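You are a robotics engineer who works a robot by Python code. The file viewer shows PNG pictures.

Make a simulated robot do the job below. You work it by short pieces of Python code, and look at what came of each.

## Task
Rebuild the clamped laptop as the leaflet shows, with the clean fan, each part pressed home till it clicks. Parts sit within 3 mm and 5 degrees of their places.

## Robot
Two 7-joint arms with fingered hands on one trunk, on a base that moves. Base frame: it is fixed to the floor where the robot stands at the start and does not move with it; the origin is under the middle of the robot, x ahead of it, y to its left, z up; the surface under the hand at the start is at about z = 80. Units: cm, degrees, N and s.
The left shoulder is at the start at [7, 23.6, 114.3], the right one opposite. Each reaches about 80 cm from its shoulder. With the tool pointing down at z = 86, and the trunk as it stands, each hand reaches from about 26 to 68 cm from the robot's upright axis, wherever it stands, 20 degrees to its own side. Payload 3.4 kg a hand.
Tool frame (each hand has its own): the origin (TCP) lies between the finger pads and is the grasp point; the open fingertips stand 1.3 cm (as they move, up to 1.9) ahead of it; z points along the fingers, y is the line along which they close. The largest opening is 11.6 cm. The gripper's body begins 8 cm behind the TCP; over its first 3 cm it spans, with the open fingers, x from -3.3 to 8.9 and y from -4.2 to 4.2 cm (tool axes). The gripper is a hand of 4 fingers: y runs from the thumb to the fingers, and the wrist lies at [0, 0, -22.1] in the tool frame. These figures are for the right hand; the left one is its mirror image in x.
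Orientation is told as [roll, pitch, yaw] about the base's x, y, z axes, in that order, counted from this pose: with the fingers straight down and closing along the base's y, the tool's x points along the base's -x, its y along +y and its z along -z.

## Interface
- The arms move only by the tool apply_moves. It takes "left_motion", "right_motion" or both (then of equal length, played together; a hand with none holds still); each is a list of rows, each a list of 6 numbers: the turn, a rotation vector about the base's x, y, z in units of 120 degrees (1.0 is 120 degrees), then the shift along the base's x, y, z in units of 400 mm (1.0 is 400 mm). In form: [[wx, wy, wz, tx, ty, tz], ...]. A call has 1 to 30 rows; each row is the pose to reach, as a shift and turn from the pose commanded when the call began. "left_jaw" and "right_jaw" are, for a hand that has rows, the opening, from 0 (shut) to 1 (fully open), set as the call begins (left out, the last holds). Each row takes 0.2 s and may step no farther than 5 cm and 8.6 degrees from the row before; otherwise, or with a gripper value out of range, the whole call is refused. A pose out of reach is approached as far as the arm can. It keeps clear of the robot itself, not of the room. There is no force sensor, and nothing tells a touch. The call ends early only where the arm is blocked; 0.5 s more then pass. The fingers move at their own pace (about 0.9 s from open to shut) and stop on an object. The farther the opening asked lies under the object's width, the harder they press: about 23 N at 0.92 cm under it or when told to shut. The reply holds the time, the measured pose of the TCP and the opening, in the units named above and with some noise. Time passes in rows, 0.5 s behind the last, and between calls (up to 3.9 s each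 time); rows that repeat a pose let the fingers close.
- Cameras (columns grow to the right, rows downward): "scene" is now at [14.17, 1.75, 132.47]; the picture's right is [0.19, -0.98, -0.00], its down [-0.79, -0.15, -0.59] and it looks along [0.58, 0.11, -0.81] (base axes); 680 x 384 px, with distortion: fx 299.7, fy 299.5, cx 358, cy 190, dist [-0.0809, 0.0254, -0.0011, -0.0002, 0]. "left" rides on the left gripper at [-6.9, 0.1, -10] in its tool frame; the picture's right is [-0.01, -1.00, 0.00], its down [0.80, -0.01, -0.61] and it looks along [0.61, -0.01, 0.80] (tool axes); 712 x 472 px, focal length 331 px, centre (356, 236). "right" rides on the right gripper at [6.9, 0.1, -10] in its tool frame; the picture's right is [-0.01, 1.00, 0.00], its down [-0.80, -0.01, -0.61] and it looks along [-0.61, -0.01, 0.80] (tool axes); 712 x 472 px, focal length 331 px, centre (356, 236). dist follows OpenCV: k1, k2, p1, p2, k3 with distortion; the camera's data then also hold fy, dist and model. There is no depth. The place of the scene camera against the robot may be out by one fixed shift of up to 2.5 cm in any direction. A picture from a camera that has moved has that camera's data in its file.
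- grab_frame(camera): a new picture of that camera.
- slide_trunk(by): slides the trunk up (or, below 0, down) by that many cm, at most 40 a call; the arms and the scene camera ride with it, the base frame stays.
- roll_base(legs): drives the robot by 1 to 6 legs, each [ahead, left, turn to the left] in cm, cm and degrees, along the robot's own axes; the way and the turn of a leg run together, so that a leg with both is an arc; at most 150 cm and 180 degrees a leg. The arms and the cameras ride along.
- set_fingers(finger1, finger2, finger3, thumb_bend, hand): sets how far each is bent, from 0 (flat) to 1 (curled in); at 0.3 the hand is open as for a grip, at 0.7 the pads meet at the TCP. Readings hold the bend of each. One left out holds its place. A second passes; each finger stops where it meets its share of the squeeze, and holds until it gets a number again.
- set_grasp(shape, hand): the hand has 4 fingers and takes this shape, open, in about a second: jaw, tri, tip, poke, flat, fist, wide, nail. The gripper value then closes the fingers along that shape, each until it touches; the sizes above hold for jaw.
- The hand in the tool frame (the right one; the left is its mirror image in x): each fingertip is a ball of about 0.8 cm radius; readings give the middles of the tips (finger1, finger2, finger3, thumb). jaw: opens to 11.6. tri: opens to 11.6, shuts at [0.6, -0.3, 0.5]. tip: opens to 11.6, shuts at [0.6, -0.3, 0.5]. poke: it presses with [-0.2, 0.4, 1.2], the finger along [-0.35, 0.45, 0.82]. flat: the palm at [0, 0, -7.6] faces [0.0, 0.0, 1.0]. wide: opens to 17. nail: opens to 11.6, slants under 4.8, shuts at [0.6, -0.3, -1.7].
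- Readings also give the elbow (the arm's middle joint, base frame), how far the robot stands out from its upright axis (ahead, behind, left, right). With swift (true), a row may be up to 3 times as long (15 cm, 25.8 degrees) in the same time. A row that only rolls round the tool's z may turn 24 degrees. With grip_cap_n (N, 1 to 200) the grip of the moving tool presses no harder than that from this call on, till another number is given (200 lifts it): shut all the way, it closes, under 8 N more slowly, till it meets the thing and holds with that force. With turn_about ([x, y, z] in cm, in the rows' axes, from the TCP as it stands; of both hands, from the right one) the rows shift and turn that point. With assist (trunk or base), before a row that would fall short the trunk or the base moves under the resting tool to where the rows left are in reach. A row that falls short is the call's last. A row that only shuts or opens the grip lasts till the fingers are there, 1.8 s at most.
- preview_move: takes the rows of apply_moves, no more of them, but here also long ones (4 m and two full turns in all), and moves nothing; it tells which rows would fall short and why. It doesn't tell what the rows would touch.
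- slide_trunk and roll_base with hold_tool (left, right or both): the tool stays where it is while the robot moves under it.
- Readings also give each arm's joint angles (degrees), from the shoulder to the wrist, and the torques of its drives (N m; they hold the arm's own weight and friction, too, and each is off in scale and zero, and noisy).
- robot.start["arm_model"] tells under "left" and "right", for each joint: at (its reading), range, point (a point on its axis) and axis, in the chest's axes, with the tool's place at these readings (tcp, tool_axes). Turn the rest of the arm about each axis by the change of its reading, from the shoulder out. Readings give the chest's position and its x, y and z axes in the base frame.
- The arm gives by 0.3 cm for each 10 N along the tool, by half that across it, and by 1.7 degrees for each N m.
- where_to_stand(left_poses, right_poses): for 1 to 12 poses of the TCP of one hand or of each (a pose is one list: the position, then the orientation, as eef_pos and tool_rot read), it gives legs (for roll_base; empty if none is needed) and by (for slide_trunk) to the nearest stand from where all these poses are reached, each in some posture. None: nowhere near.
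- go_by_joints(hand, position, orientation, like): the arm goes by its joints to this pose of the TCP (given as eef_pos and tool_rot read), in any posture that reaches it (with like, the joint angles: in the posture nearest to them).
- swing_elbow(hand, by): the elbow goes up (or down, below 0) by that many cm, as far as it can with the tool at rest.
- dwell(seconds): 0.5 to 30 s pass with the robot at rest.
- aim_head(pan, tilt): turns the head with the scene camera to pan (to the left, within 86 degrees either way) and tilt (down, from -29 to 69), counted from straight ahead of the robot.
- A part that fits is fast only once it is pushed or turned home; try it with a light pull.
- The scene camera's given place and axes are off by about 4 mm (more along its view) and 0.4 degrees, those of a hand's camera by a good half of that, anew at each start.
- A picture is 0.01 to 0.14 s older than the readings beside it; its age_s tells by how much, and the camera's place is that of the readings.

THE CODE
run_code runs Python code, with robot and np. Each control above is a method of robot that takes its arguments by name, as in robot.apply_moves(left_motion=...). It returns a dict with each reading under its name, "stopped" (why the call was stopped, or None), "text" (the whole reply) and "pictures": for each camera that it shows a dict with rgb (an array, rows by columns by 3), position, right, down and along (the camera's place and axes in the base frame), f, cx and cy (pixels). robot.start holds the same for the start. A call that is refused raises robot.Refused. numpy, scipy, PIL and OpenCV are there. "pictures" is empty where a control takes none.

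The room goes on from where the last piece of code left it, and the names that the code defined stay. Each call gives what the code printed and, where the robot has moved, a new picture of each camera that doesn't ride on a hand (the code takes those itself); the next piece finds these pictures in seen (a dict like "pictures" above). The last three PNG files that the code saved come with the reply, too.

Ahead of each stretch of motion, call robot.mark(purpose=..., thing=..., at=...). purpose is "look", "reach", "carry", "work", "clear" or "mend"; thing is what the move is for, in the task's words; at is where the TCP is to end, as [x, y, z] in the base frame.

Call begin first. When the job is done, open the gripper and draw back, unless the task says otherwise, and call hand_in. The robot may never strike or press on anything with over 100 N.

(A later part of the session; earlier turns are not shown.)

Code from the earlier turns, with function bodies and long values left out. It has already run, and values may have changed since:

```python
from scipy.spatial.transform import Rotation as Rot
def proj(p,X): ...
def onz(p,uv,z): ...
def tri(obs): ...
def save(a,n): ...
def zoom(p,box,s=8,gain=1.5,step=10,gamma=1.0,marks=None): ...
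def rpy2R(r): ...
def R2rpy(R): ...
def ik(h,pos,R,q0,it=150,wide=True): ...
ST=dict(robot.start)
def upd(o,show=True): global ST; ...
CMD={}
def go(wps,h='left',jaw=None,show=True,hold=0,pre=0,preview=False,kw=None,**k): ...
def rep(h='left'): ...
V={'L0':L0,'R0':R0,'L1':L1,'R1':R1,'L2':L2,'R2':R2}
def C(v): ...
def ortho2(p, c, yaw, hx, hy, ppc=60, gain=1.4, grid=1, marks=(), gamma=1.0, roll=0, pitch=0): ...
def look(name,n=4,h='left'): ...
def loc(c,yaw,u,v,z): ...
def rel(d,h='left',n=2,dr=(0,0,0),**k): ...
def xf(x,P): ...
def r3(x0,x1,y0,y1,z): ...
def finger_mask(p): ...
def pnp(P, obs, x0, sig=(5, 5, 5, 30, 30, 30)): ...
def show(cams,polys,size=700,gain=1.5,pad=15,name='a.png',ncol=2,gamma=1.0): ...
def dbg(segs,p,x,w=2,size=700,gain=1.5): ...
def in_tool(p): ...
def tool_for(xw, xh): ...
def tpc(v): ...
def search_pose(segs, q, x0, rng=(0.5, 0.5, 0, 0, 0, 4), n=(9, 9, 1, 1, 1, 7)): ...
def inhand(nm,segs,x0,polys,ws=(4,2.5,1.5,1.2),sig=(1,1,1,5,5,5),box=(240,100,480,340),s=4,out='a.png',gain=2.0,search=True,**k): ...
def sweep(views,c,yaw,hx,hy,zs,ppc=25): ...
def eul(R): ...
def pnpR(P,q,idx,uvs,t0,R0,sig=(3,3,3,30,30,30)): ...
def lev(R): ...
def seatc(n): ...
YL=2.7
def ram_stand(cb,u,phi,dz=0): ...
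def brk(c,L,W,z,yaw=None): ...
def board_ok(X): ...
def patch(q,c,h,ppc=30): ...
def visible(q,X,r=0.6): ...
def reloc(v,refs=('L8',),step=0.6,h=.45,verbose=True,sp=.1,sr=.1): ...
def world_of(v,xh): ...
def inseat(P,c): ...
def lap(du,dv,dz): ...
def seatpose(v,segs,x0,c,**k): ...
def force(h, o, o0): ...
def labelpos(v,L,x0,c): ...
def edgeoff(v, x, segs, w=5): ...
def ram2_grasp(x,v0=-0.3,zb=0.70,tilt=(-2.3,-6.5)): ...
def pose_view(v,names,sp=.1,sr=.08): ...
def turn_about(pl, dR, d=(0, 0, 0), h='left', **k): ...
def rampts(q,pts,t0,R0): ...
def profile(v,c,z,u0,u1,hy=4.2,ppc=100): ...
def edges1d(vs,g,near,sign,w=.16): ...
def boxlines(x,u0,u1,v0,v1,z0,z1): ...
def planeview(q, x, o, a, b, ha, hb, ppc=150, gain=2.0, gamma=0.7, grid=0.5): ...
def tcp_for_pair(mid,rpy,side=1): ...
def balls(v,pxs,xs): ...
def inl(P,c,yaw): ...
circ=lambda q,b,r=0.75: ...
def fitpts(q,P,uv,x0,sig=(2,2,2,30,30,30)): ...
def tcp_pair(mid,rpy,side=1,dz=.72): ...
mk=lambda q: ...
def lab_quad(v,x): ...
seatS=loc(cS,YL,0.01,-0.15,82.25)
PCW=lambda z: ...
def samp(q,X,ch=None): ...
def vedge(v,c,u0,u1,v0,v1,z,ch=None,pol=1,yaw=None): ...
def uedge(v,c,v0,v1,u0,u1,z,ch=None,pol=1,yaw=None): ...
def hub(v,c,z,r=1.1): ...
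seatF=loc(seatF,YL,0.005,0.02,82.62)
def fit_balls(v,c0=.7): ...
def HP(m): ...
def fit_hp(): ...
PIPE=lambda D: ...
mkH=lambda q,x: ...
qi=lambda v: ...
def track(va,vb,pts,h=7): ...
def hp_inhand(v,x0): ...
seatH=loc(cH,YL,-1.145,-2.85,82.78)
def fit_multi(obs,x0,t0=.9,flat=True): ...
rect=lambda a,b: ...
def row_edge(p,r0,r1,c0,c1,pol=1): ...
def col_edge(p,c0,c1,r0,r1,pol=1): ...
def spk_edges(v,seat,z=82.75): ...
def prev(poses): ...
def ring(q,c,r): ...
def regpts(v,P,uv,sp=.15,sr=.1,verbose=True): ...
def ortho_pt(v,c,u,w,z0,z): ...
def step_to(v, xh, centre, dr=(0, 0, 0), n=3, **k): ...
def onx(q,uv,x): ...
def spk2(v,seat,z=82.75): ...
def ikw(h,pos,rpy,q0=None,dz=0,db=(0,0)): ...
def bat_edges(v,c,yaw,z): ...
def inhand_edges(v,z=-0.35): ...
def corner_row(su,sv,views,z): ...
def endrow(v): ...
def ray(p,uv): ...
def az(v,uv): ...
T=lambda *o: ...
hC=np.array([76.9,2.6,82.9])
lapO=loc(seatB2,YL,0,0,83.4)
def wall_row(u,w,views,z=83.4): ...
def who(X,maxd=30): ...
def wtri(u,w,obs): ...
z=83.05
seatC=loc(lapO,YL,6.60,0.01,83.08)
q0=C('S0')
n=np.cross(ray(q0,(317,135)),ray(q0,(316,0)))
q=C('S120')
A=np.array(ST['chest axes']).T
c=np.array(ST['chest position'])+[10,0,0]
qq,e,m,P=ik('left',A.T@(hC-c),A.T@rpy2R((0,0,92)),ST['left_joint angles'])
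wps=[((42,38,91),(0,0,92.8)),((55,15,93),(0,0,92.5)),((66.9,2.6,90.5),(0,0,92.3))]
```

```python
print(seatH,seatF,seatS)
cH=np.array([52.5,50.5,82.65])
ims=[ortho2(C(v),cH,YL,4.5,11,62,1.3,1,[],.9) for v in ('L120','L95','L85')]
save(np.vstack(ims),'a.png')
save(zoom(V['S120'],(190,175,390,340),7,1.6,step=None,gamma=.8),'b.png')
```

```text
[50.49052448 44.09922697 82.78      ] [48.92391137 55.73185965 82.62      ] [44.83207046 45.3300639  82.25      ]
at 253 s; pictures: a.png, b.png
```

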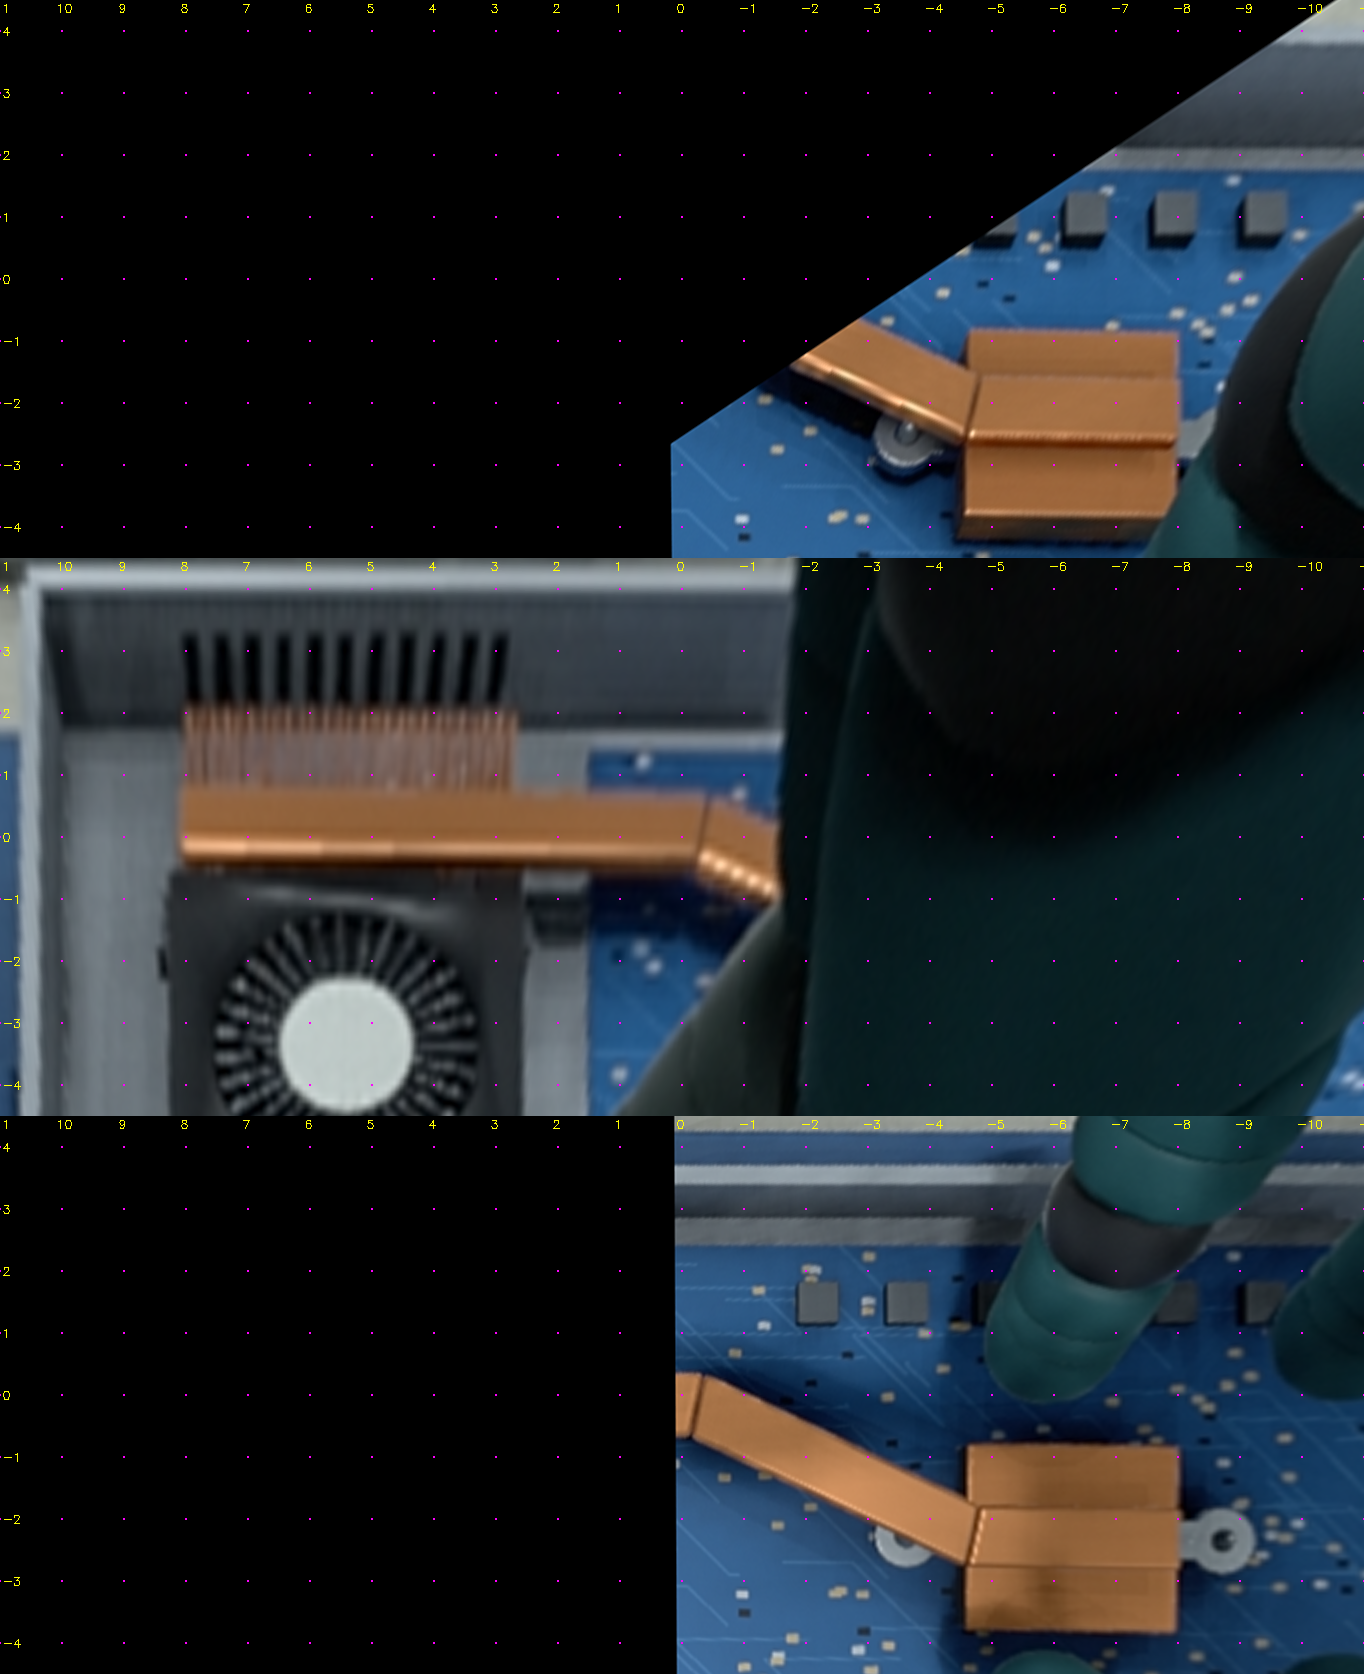

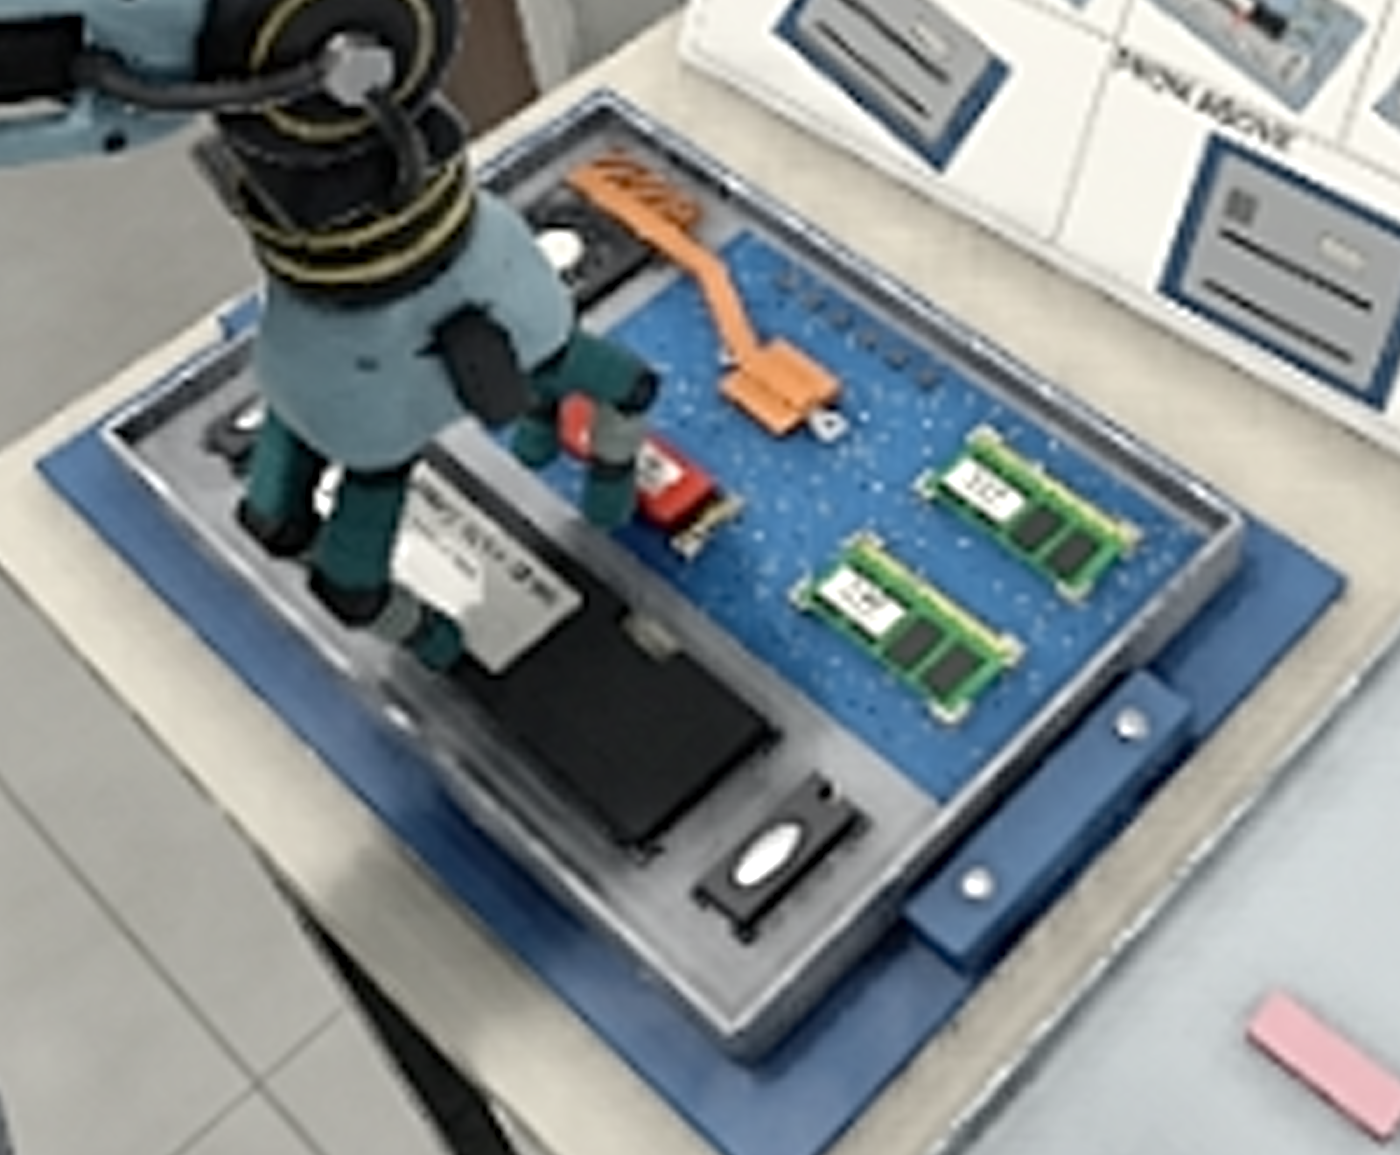

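```python
robot.mark(purpose='reach',thing='cover',at=[76.9,2.6,83.2])
go(wps,jaw=0.27)
look('L121')
b0=np.array(ST['robot x, y, heading'])
upd(robot.roll_base(legs=[[10,0,0]]),False)
b1=np.array(ST['robot x, y, heading']); print(b0,b1,ST['stopped'])
def ride(b0,b1):
    Rz=Rot.from_euler('z',b1[2]-b0[2],degrees=True).as_matrix()
    for h in ('left','right'):
        p,R=CMD[h]; CMD[h]=(Rz@(p-np.r_[b0[:2],0])+np.r_[b1[:2],0],Rz@R)
ride(b0,b1); rep('left'); rep('right')
look('L122')
save(zoom(V['L121'],(0,0,712,472),2,1.3,step=50,gamma=.8),'a.png')
save(zoom(V['L122'],(0,0,712,472),2,1.3,step=50,gamma=.8),'b.png')
```

```text
t 256.8 stop None | pos [66.83, 2.35, 90.67] [-0.1, 0.1, 92.2] err [-0.07 -0.25  0.17] w 3.15 
   q [84.9, 17.0, -99.0, 62.9, -89.6, 78.2, 48.4] tau [13.5, 1.14, 5.68, 1.29, 0.12, -0.12, -0.24] 
   bend [0.59, 0.59, 0.6, 0.59] tips [[-1.88, 2.46, 0.52], [1.81, 2.41, 0.53], [1.83, -2.33, 0.45], [-1.88, -2.28, 0.41]]
L121 cam-derived tcp [67.03  2.4  90.69] [-0.07  0.12 92.19] cmd [66.9  2.6 90.5] [ 0.   0.  92.3]
[10.24 -6.67  0.2 ] [20.26 -7.02  0.2 ] None
t 258.5 stop None | pos [77.25, 2.18, 90.58] [0.0, 0.1, 92.1] err [ 0.33 -0.07  0.08] w 3.15 
   q [84.8, 16.9, -99.0, 62.7, -89.6, 78.2, 48.2] tau [13.65, 0.92, 5.72, 1.43, 0.1, -0.2, -0.24] 
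   bend [0.59, 0.59, 0.6, 0.59] tips [[-1.88, 2.46, 0.52], [1.81, 2.41, 0.53], [1.83, -2.33, 0.45], [-1.88, -2.28, 0.41]]
t 258.5 stop None | pos [53.32, -41.19, 101.97] [0.3, 0.0, 87.9] err [ 0.3   0.16 -0.03] w 11.59 
   q [84.5, 95.2, -79.6, 134.4, -86.2, 93.3, 41.6] tau [3.48, 1.95, 5.55, -0.03, 0.02, 0.01, -0.01] 
   bend [0.3, 0.3, 0.3, 0.3] tips [[1.91, 6.66, 0.51], [-1.9, 6.61, 0.46], [-1.98, -6.53, 0.45], [1.95, -6.61, 0.54]]
L122 cam-derived tcp [77.23  2.28 90.57] [ 0.1   0.23 91.99] cmd [76.92  2.25 90.5 ] [ 0.   0.  92.3]
at 258 s; pictures: scene, a.png, b.png
```

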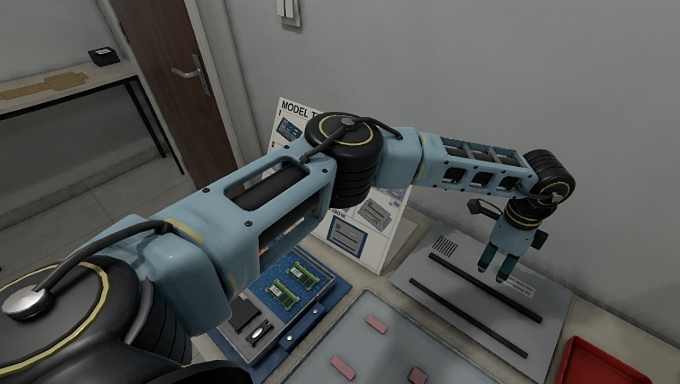

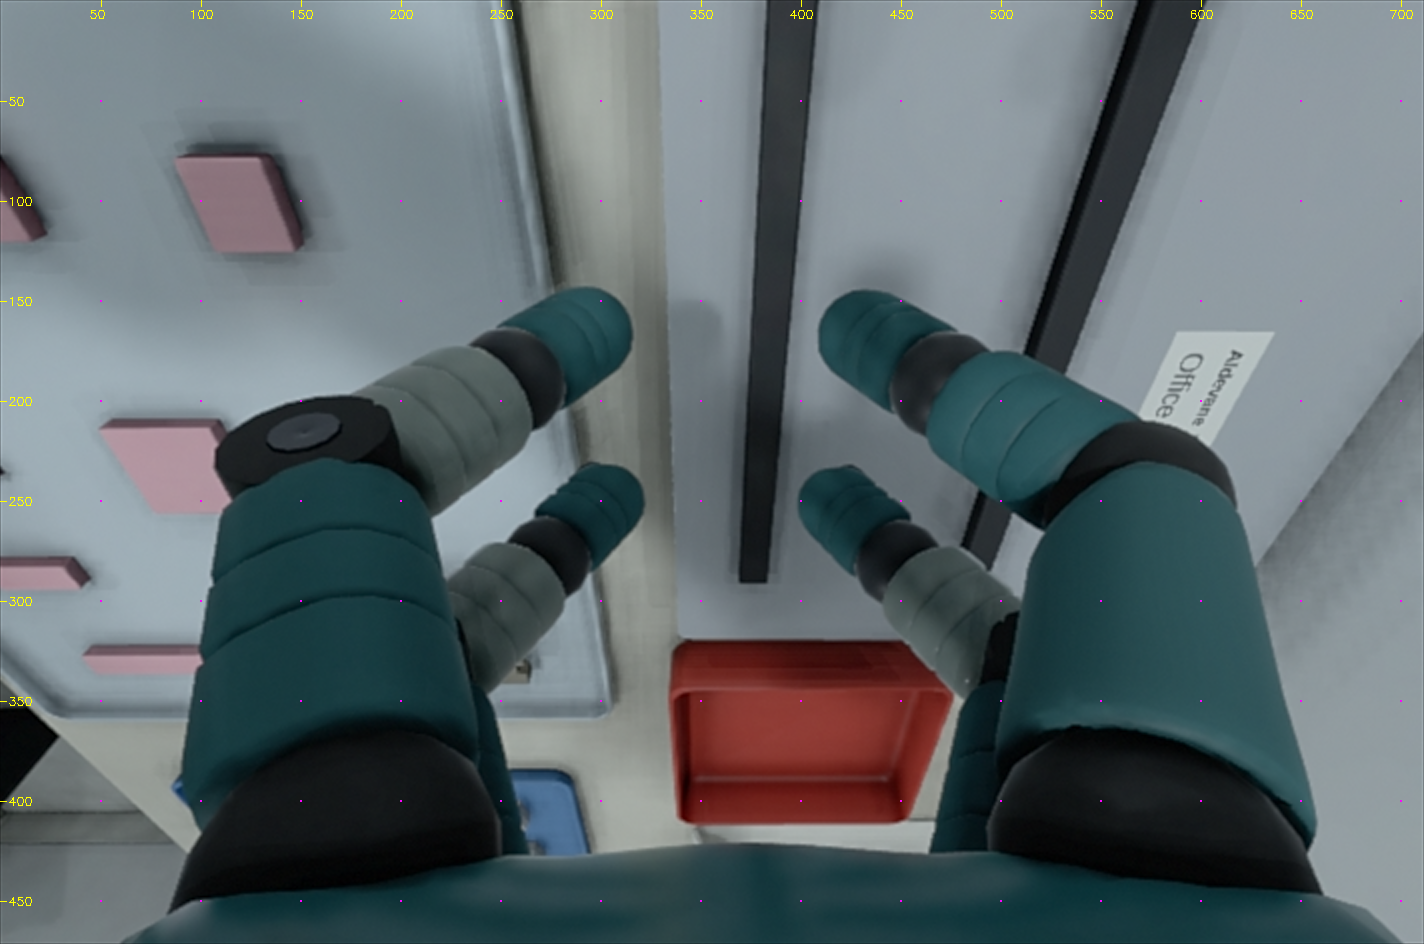

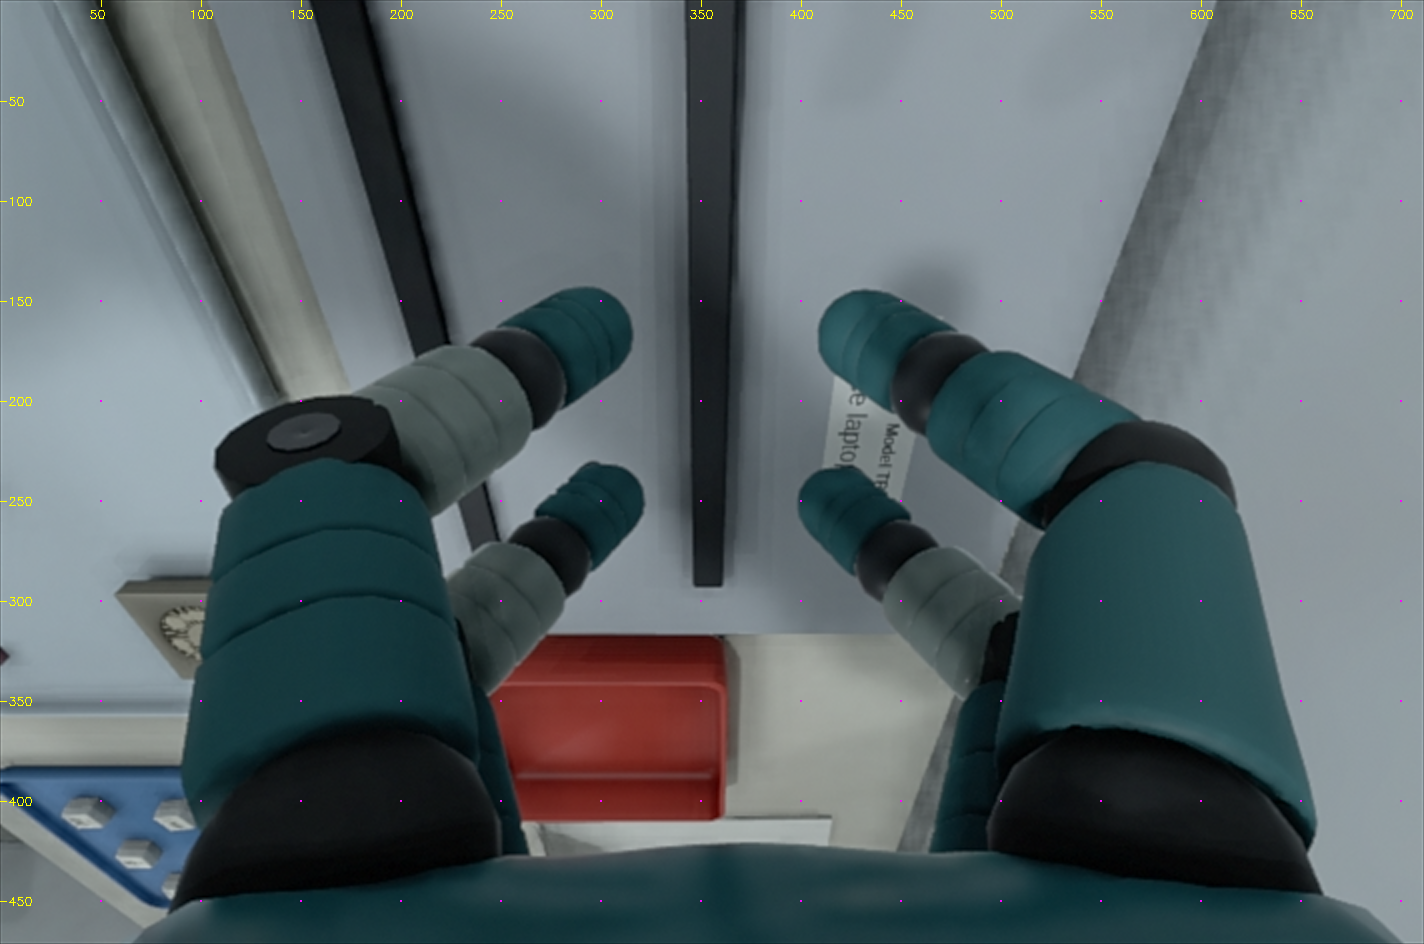

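```python
CMD['left']=(np.array([77.3,2.45,90.5]),CMD['left'][1]); CMD['right']=(np.array([53.3,-41.2,102.]),CMD['right'][1])
cC=np.array([76.8,2.6,81.75]); yC=2.2
ims=[ortho2(C(v),loc(cC,yC,0,3,81.75),yC+90,3.5,13,55,1.6,1,[],.7) for v in ('L121','L122')]
save(np.vstack(ims),'a.png')
import matplotlib; matplotlib.use('Agg'); import matplotlib.pyplot as plt
def prof(v,c,yaw,v0,v1,us,z):
    X=np.array([[loc(c,yaw,u,w,z) for w in np.linspace(v0,v1,25)] for u in us]); return samp(C(v),X,None).mean(1)
us=np.arange(-13,13,.02)
fig,ax=plt.subplots(2,1,figsize=(15,8))
for a,v in zip(ax,('L121','L122')):
    a.plot(us,prof(v,cC,yC,1.5,4.5,us,81.75)); a.set_xticks(np.arange(-13,13.1,1)); a.grid(True); a.set_title(v+str(inl(C(v)['position'],cC,yC).round(2)))
fig.tight_layout(); fig.savefig('b.png')
```

```text
Traceback (most recent call last):
  File "code224", line 5, in <module>
    import matplotlib; matplotlib.use('Agg'); import matplotlib.pyplot as plt
    ^^^^^^^^^^^^^^^^^
ModuleNotFoundError: No module named 'matplotlib'
at 258 s; pictures: a.png
```

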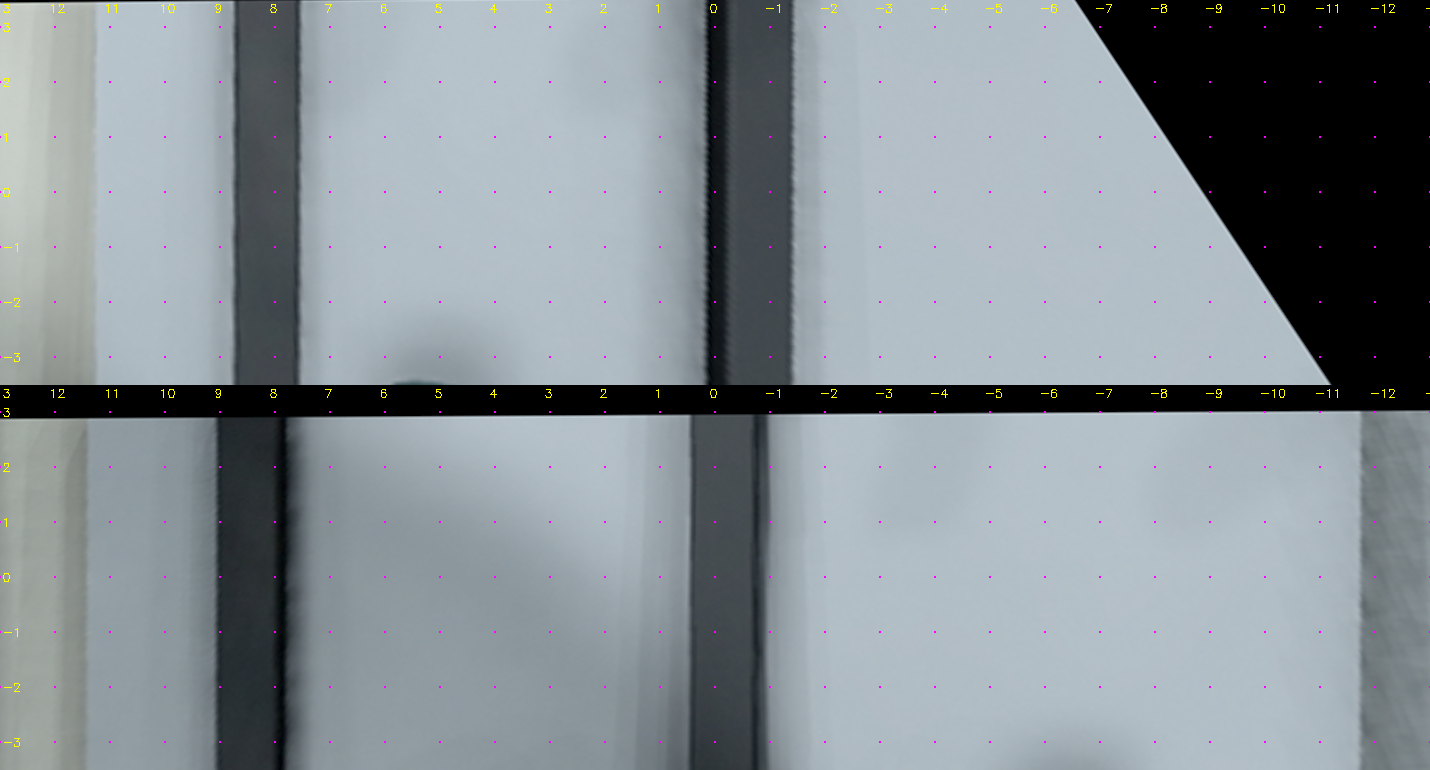

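```python
for v in ('L121','L122'): print(v,inl(C(v)['position'],cC,yC).round(2))
v='L122'
for z in (82.55,82.85):
    print(z,'rib near',[round(uedge(v,cC,a,a+1.5,-.8,0,z,pol=-1,yaw=yC),3) for a in (4,0,-6,-12)],'far',[round(uedge(v,cC,a,a+1.5,.4,1.2,z,pol=1,yaw=yC),3) for a in (4,0,-6,-12)],'end',round(vedge(v,cC,-.2,.5,-13.8,-12,z,pol=-1,yaw=yC),3))
for z in (81.75,82.05):
    print(z,'edge near',[round(uedge(v,cC,a,a+1.5,-11.9,-10.8,z,ch=2,pol=1,yaw=yC),3) for a in (4,0,-3)],'far',[round(uedge(v,cC,a,a+1.5,11,12.2,z,ch=2,pol=-1,yaw=yC),3) for a in (4,0,-3)],'right',[round(vedge(v,cC,a,a+1.5,-17.6,-15.8,z,ch=2,pol=1,yaw=yC),3) for a in (-6,-2,3)])
save(zoom(V['L122'],(300,240,420,340),10,1.5,step=10,gamma=.7),'a.png')
save(zoom(V['L121'],(470,0,640,180),7,2.5,step=10,gamma=.6),'b.png')
```

```text
L121 [[-10.02   7.08 100.54]]
L122 [[  0.22   6.6  100.4 ]]
82.55 rib near [np.float64(-0.416), np.float64(-0.435), np.float64(-0.46), np.float64(-0.468)] far [np.float64(0.957), np.float64(0.919), np.float64(0.745), np.float64(0.705)] end -12.725
82.85 rib near [np.float64(-0.406), np.float64(-0.425), np.float64(-0.45), np.float64(-0.459)] far [np.float64(0.945), np.float64(0.91), np.float64(0.737), np.float64(0.698)] end -12.4
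81.75 edge near [np.float64(-11.412), np.float64(-11.422), np.float64(-11.437)] far [np.float64(11.738), np.float64(11.73), np.float64(11.726)] right [np.float64(-16.593), np.float64(-16.592), np.float64(-16.291)]
82.05 edge near [np.float64(-11.221), np.float64(-11.236), np.float64(-11.248)] far [np.float64(11.556), np.float64(11.546), np.float64(11.541)] right [np.float64(-16.221), np.float64(-16.219), np.float64(-15.923)]
at 258 s; pictures: a.png, b.png
```

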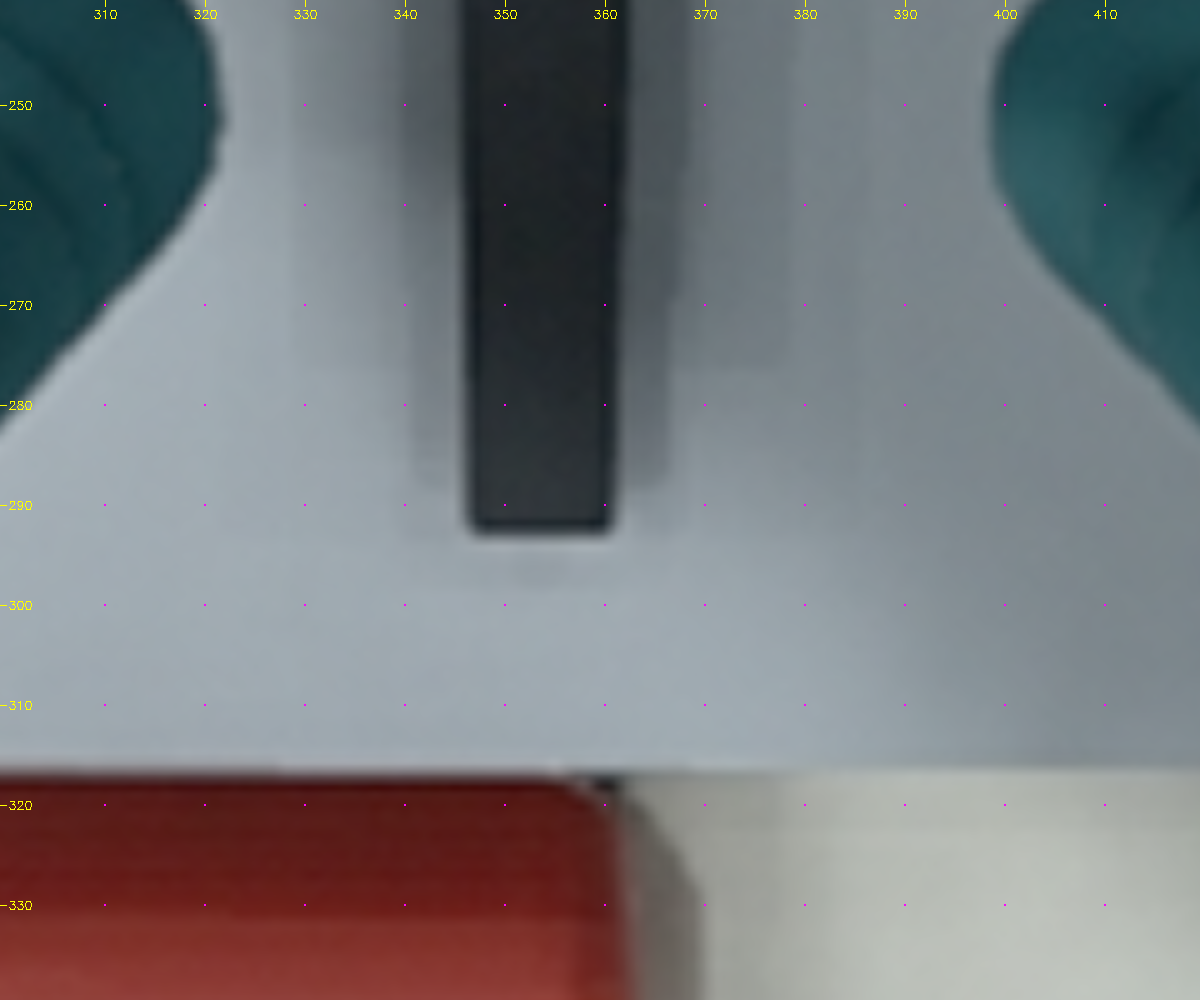

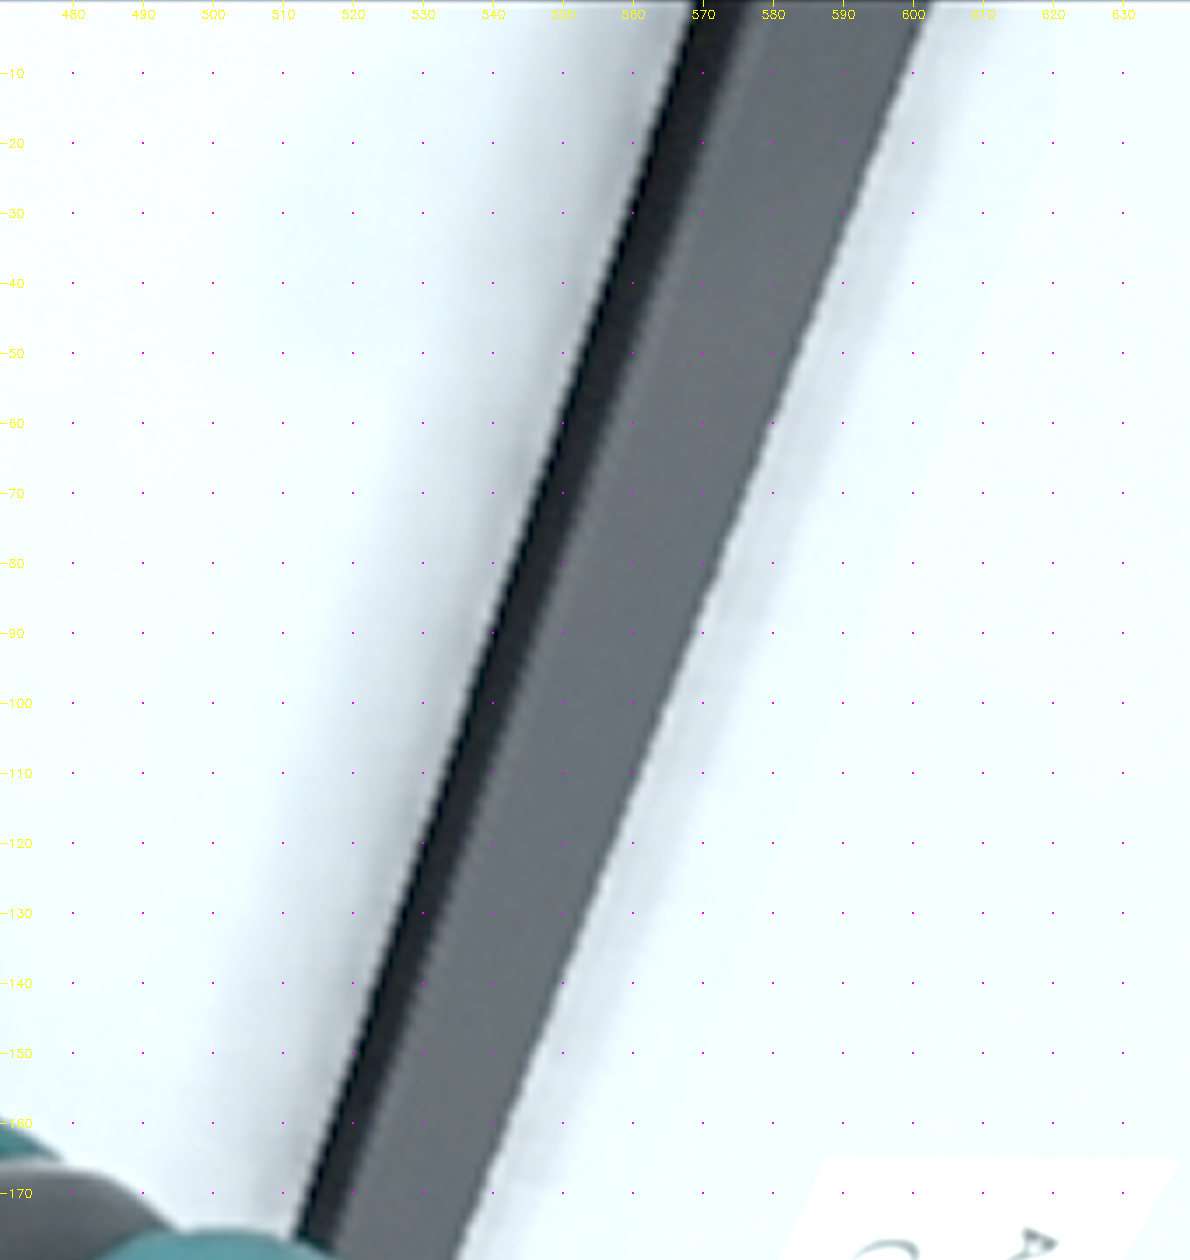

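```python
gC=loc(cC,yC,0.15,0.35,81.75); yC=2.03
t,R=tpc('L122'); r=R2rpy(R)
rel(np.r_[gC[:2],84.2]-t,n=5,dr=(-r[0],-r[1],yC+90-r[2]))
look('L123')
def cov_edges(v,c,yaw,z,zr):
    f=lambda x:round(float(x),3)
    return dict(rn=[f(uedge(v,c,a,a+1.5,-1,-.2,zr,pol=-1,yaw=yaw)) for a in (4,0,-6,-12)],rf=[f(uedge(v,c,a,a+1.5,.2,1.0,zr,pol=1,yaw=yaw)) for a in (4,0,-6,-12)],rend=f(vedge(v,c,-.35,.35,-14.2,-12,zr,pol=-1,yaw=yaw)),
      near=[f(uedge(v,c,a,a+1.2,-12.3,-10.8,z,ch=2,pol=1,yaw=yaw)) for a in (1.2,0,-1.2)],far=[f(uedge(v,c,a,a+1.2,10.8,12.3,z,ch=2,pol=-1,yaw=yaw)) for a in (1.2,0,-1.2)],right=[f(vedge(v,c,a,a+1.5,-18,-15.8,z,ch=2,pol=1,yaw=yaw)) for a in (-3.5,-2,2)],
      nrib=[f(uedge(v,c,a,a+1.2,-9.8,-8.5,z+.3,pol=-1,yaw=yaw)) for a in (4,2)])
for z in (81.75,82.05):
    for v in ('L122','L123'): print(v,z,cov_edges(v,gC,yC,z,z+.8))
save(zoom(V['L123'],(0,0,712,472),2,1.3,step=50,gamma=.8),'a.png')
```

```text
t 259.9 stop None | pos [76.78, 2.91, 84.24] [-0.1, 0.1, 92.1] err [-0.23 -0.21  0.11] w 3.15 
   q [78.5, 15.3, -101.1, 58.1, -92.2, 71.9, 46.3] tau [12.58, 0.61, 4.97, 1.95, 0.06, -0.22, -0.21] 
   bend [0.59, 0.59, 0.6, 0.59] tips [[-1.88, 2.46, 0.52], [1.81, 2.41, 0.53], [1.83, -2.33, 0.45], [-1.88, -2.28, 0.41]]
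L123 cam-derived tcp [76.7   2.89 84.29] [-0.    0.25 92.1 ] cmd [77.01  3.12 84.13] [-0.1  -0.23 92.34]
L122 81.75 {'rn': [-0.581, -0.584, -0.591, -0.583], 'rf': [0.787, 0.758, 0.608, 0.587], 'rend': -13.074, 'near': [-11.577, -11.574, -11.573], 'far': [11.578, 11.578, 11.581], 'right': [-16.945, -16.945, -16.637], 'nrib': [-9.078, -9.077]}
L123 81.75 {'rn': [-0.629, -0.631, -0.621, -0.609], 'rf': [0.674, 0.693, 0.565, 0.564], 'rend': -13.155, 'near': [-11.646, -11.647, -11.624], 'far': [11.558, 11.561, 11.564], 'right': [-16.952, -16.951, -17.087], 'nrib': [-9.148, -9.148]}
L122 82.05 {'rn': [-0.571, -0.573, -0.582, -0.573], 'rf': [0.775, 0.749, 0.6, 0.58], 'rend': -12.751, 'near': [-11.39, -11.387, -11.387], 'far': [11.392, 11.393, 11.395], 'right': [-16.572, -16.573, -16.273], 'nrib': [-8.929, -8.927]}
L123 82.05 {'rn': [-0.626, -0.628, -0.617, -0.605], 'rf': [0.644, 0.668, 0.537, 0.535], 'rend': -12.635, 'near': [-11.384, -11.373, -11.359], 'far': [11.266, 11.269, 11.271], 'right': [-16.375, -16.373, -16.511], 'nrib': [-8.933, -8.934]}
at 260 s; pictures: scene, a.png
```

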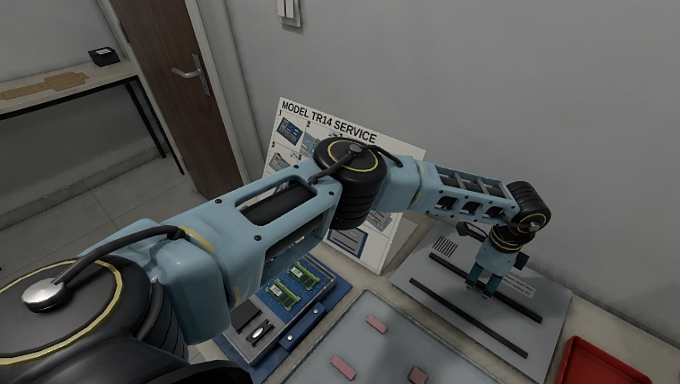

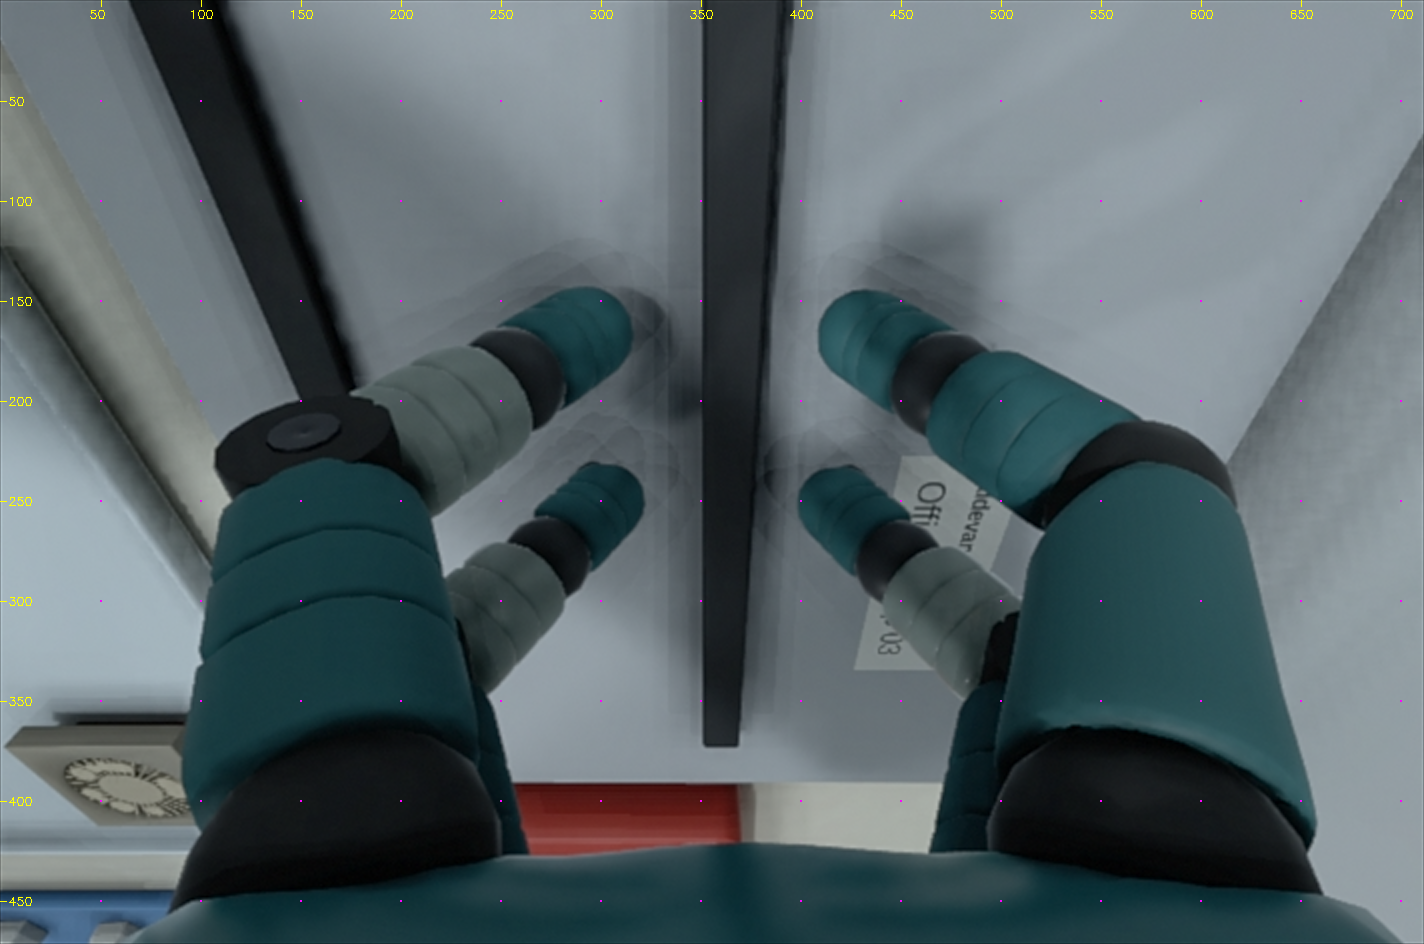

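```python
t,R=tpc('L123'); e=inl(t,gC,yC)[0]; print(e.round(2))
o0=dict(ST)
rel(loc([0,0],yC,-0.03-e[0],-e[1],-1.12),n=4,jaw=0.165)
look('L124'); print(force('left',ST,o0),inl(tpc('L124')[0],gC,yC).round(2))
print(cov_edges('L124',gC,yC,81.75,82.55))
save(zoom(V['L124'],(250,100,470,300),6,1.5,step=10,gamma=.7),'a.png')
```

```text
[-0.24 -0.06 84.29]
t 261.3 stop None | pos [76.99, 3.01, 83.19] [0.0, 0.2, 92.0] err [-0.22 -0.18  0.18] w 1.95 
   q [77.2, 14.0, -101.2, 55.1, -92.3, 71.0, 44.8] tau [12.21, -0.04, 4.41, 0.98, 0.05, -0.16, -0.29] 
   bend [0.64, 0.63, 0.64, 0.63] tips [[-1.83, 1.69, 0.41], [1.83, 1.73, 0.51], [1.92, -1.75, 0.57], [-1.84, -1.7, 0.4]]
L124 cam-derived tcp [77.03  2.94 83.16] [-0.03  0.12 92.08] cmd [77.21  3.19 83.01] [-0.1  -0.23 92.34]
[-0.7 -0.2  1.3] [[ 0.1  -0.02 83.16]]
{'rn': [-0.541, -0.539, -0.518, -0.502], 'rf': [0.774, 0.792, 0.654, 0.652], 'rend': -13.058, 'near': [-11.536, -11.522, -11.506], 'far': [11.613, 11.613, 11.614], 'right': [-16.834, -16.846, -17.014], 'nrib': [-9.039, -9.033]}
at 261 s; pictures: scene, a.png
```

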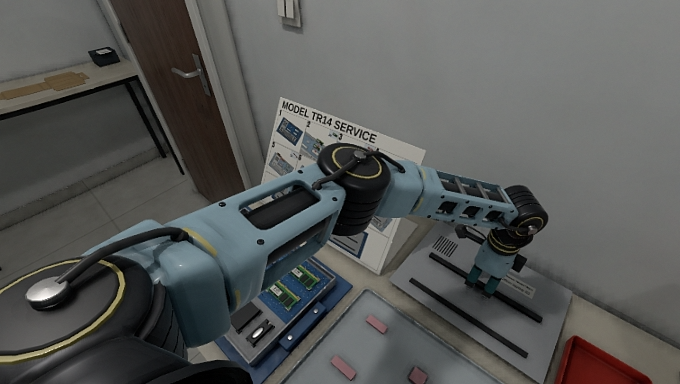

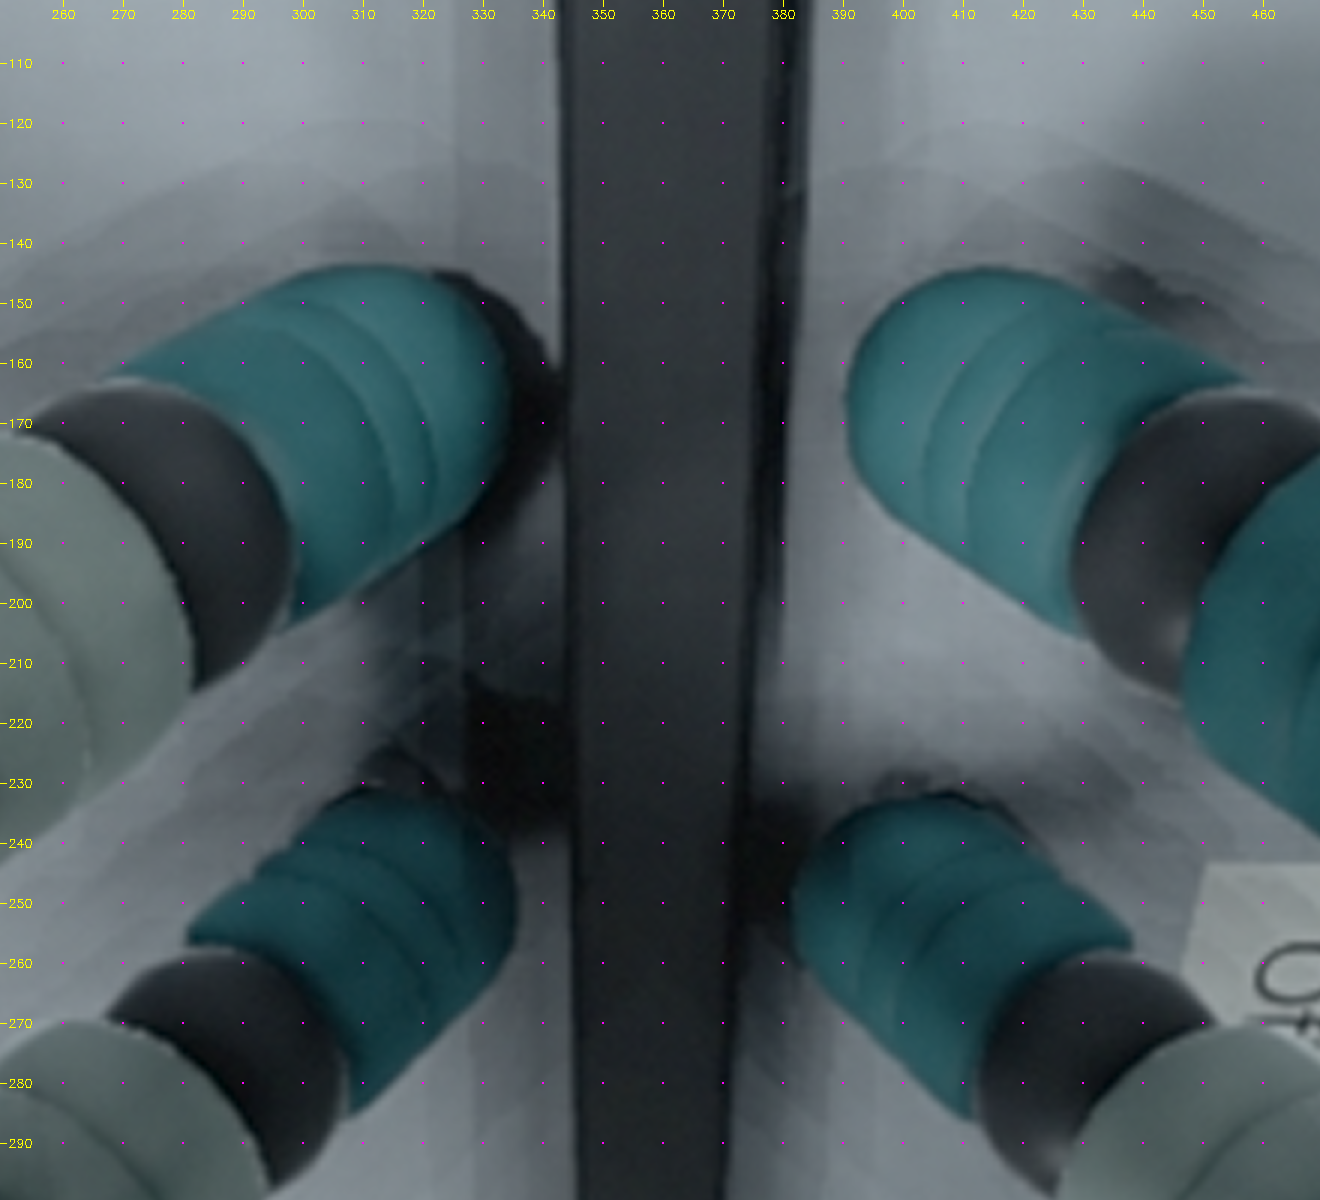

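```python
def cov_hand(v,z=-1.45,hr=.8):
    q=in_tool(V[v])
    def e(kind,a0,a1,b0,b1,pol,zz,ch=None):
        bs=np.linspace(b0,b1,81); A=np.linspace(a0,a1,15)
        X=np.array([[[a,-b,zz] if kind=='u' else [b,-a,zz] for a in A] for b in bs])
        s=samp(q,X,ch).mean(1); g=np.gradient(s)*pol; i=g.argmax(); k=slice(max(i-8,0),i+9); w=np.clip(g[k]-.3*g[i],0,None); return round(float((bs[k]*w).sum()/w.sum()),3)
    return dict(rn=[e('u',a,a+1.5,-1,-.2,-1,z+hr) for a in (4,-7,-12)],rf=[e('u',a,a+1.5,.2,1,1,z+hr) for a in (4,-7,-12)],rend=e('v',-.35,.35,-14.2,-12,-1,z+hr),
       near=[e('u',a,a+1.2,-12.3,-10.8,1,z,2) for a in (1.2,-1.2)],far=[e('u',a,a+1.2,10.8,12.3,-1,z,2) for a in (1.2,-1.2)],right=[e('v',a,a+1.5,-18,-15.8,1,z,2) for a in (-3.5,2)],
       nrib=[e('u',a,a+1.2,-9.8,-8.5,-1,z+.3) for a in (4,2)],lab=[e('v',4.6,5.4,-11.2,-9.5,1,z),e('u',-10,-9,3.2,4.6,1,z)])
print(cov_hand('L124'))
rel([0,0,-0.13],n=1,show=True); print(force('left',ST,o0))
look('L125'); print(cov_hand('L125'))
p0,R0=CMD['left']
go([(p0,R2rpy(R0))],n=1,hold=3,ease=False,jaw=0,kw=dict(grip_cap_n=25))
look('L126'); print(force('left',ST,o0)); print(cov_hand('L126'))
save(zoom(V['L126'],(250,100,470,300),6,1.5,step=10,gamma=.7),'a.png')
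```

```text
{'rn': [-0.634, -0.623, -0.609], 'rf': [0.687, 0.555, 0.546], 'rend': -13.049, 'near': [-11.674, -11.643], 'far': [11.554, 11.547], 'right': [-16.814, -17.0], 'nrib': [-9.172, -9.164], 'lab': [-10.043, 3.962]}
t 261.7 stop None | pos [76.99, 3.01, 83.18] [0.0, 0.1, 92.0] err [-0.22 -0.18  0.3 ] w 2.01 
   q [77.2, 14.0, -101.2, 55.2, -92.3, 71.0, 44.9] tau [10.93, 1.16, 4.33, 1.55, 0.0, -0.17, -0.25] 
   bend [0.64, 0.63, 0.64, 0.63] tips [[-1.83, 1.69, 0.41], [1.96, 1.79, 0.38], [1.84, -1.8, 0.42], [-1.84, -1.7, 0.4]]
[-0.3 -0.7  3.1]
L125 cam-derived tcp [77.03  2.95 83.16] [-0.05  0.09 92.11] cmd [77.21  3.19 82.88] [-0.1  -0.23 92.34]
{'rn': [-0.634, -0.624, -0.61], 'rf': [0.689, 0.553, 0.541], 'rend': -13.08, 'near': [-11.678, -11.658], 'far': [11.554, 11.55], 'right': [-16.856, -16.991], 'nrib': [-9.177, -9.171], 'lab': [-10.072, 3.962]}
t 263.1 stop None | pos [77.0, 3.05, 83.15] [0.0, 0.2, 91.9] err [-0.21 -0.14  0.27] w 0.83 
   q [77.2, 14.0, -101.2, 55.1, -92.3, 70.9, 44.7] tau [10.7, -0.19, 3.63, 1.48, 0.18, -0.02, -0.23] 
   bend [0.68, 0.68, 0.69, 0.68] tips [[-1.88, 1.16, 0.41], [1.87, 1.24, 0.34], [1.81, -0.99, 0.37], [-1.93, -0.97, 0.34]]
L126 cam-derived tcp [77.03  2.98 83.14] [-0.05  0.13 92.05] cmd [77.21  3.19 82.88] [-0.1  -0.23 92.34]
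[0.4 0.1 3.7]
{'rn': [-0.661, -0.635, -0.617], 'rf': [0.668, 0.54, 0.536], 'rend': -13.159, 'near': [-11.729, -11.708], 'far': [11.555, 11.551], 'right': [-16.887, -17.011], 'nrib': [-9.223, -9.214], 'lab': [-10.131, 3.959]}
at 263 s; pictures: scene, a.png
```

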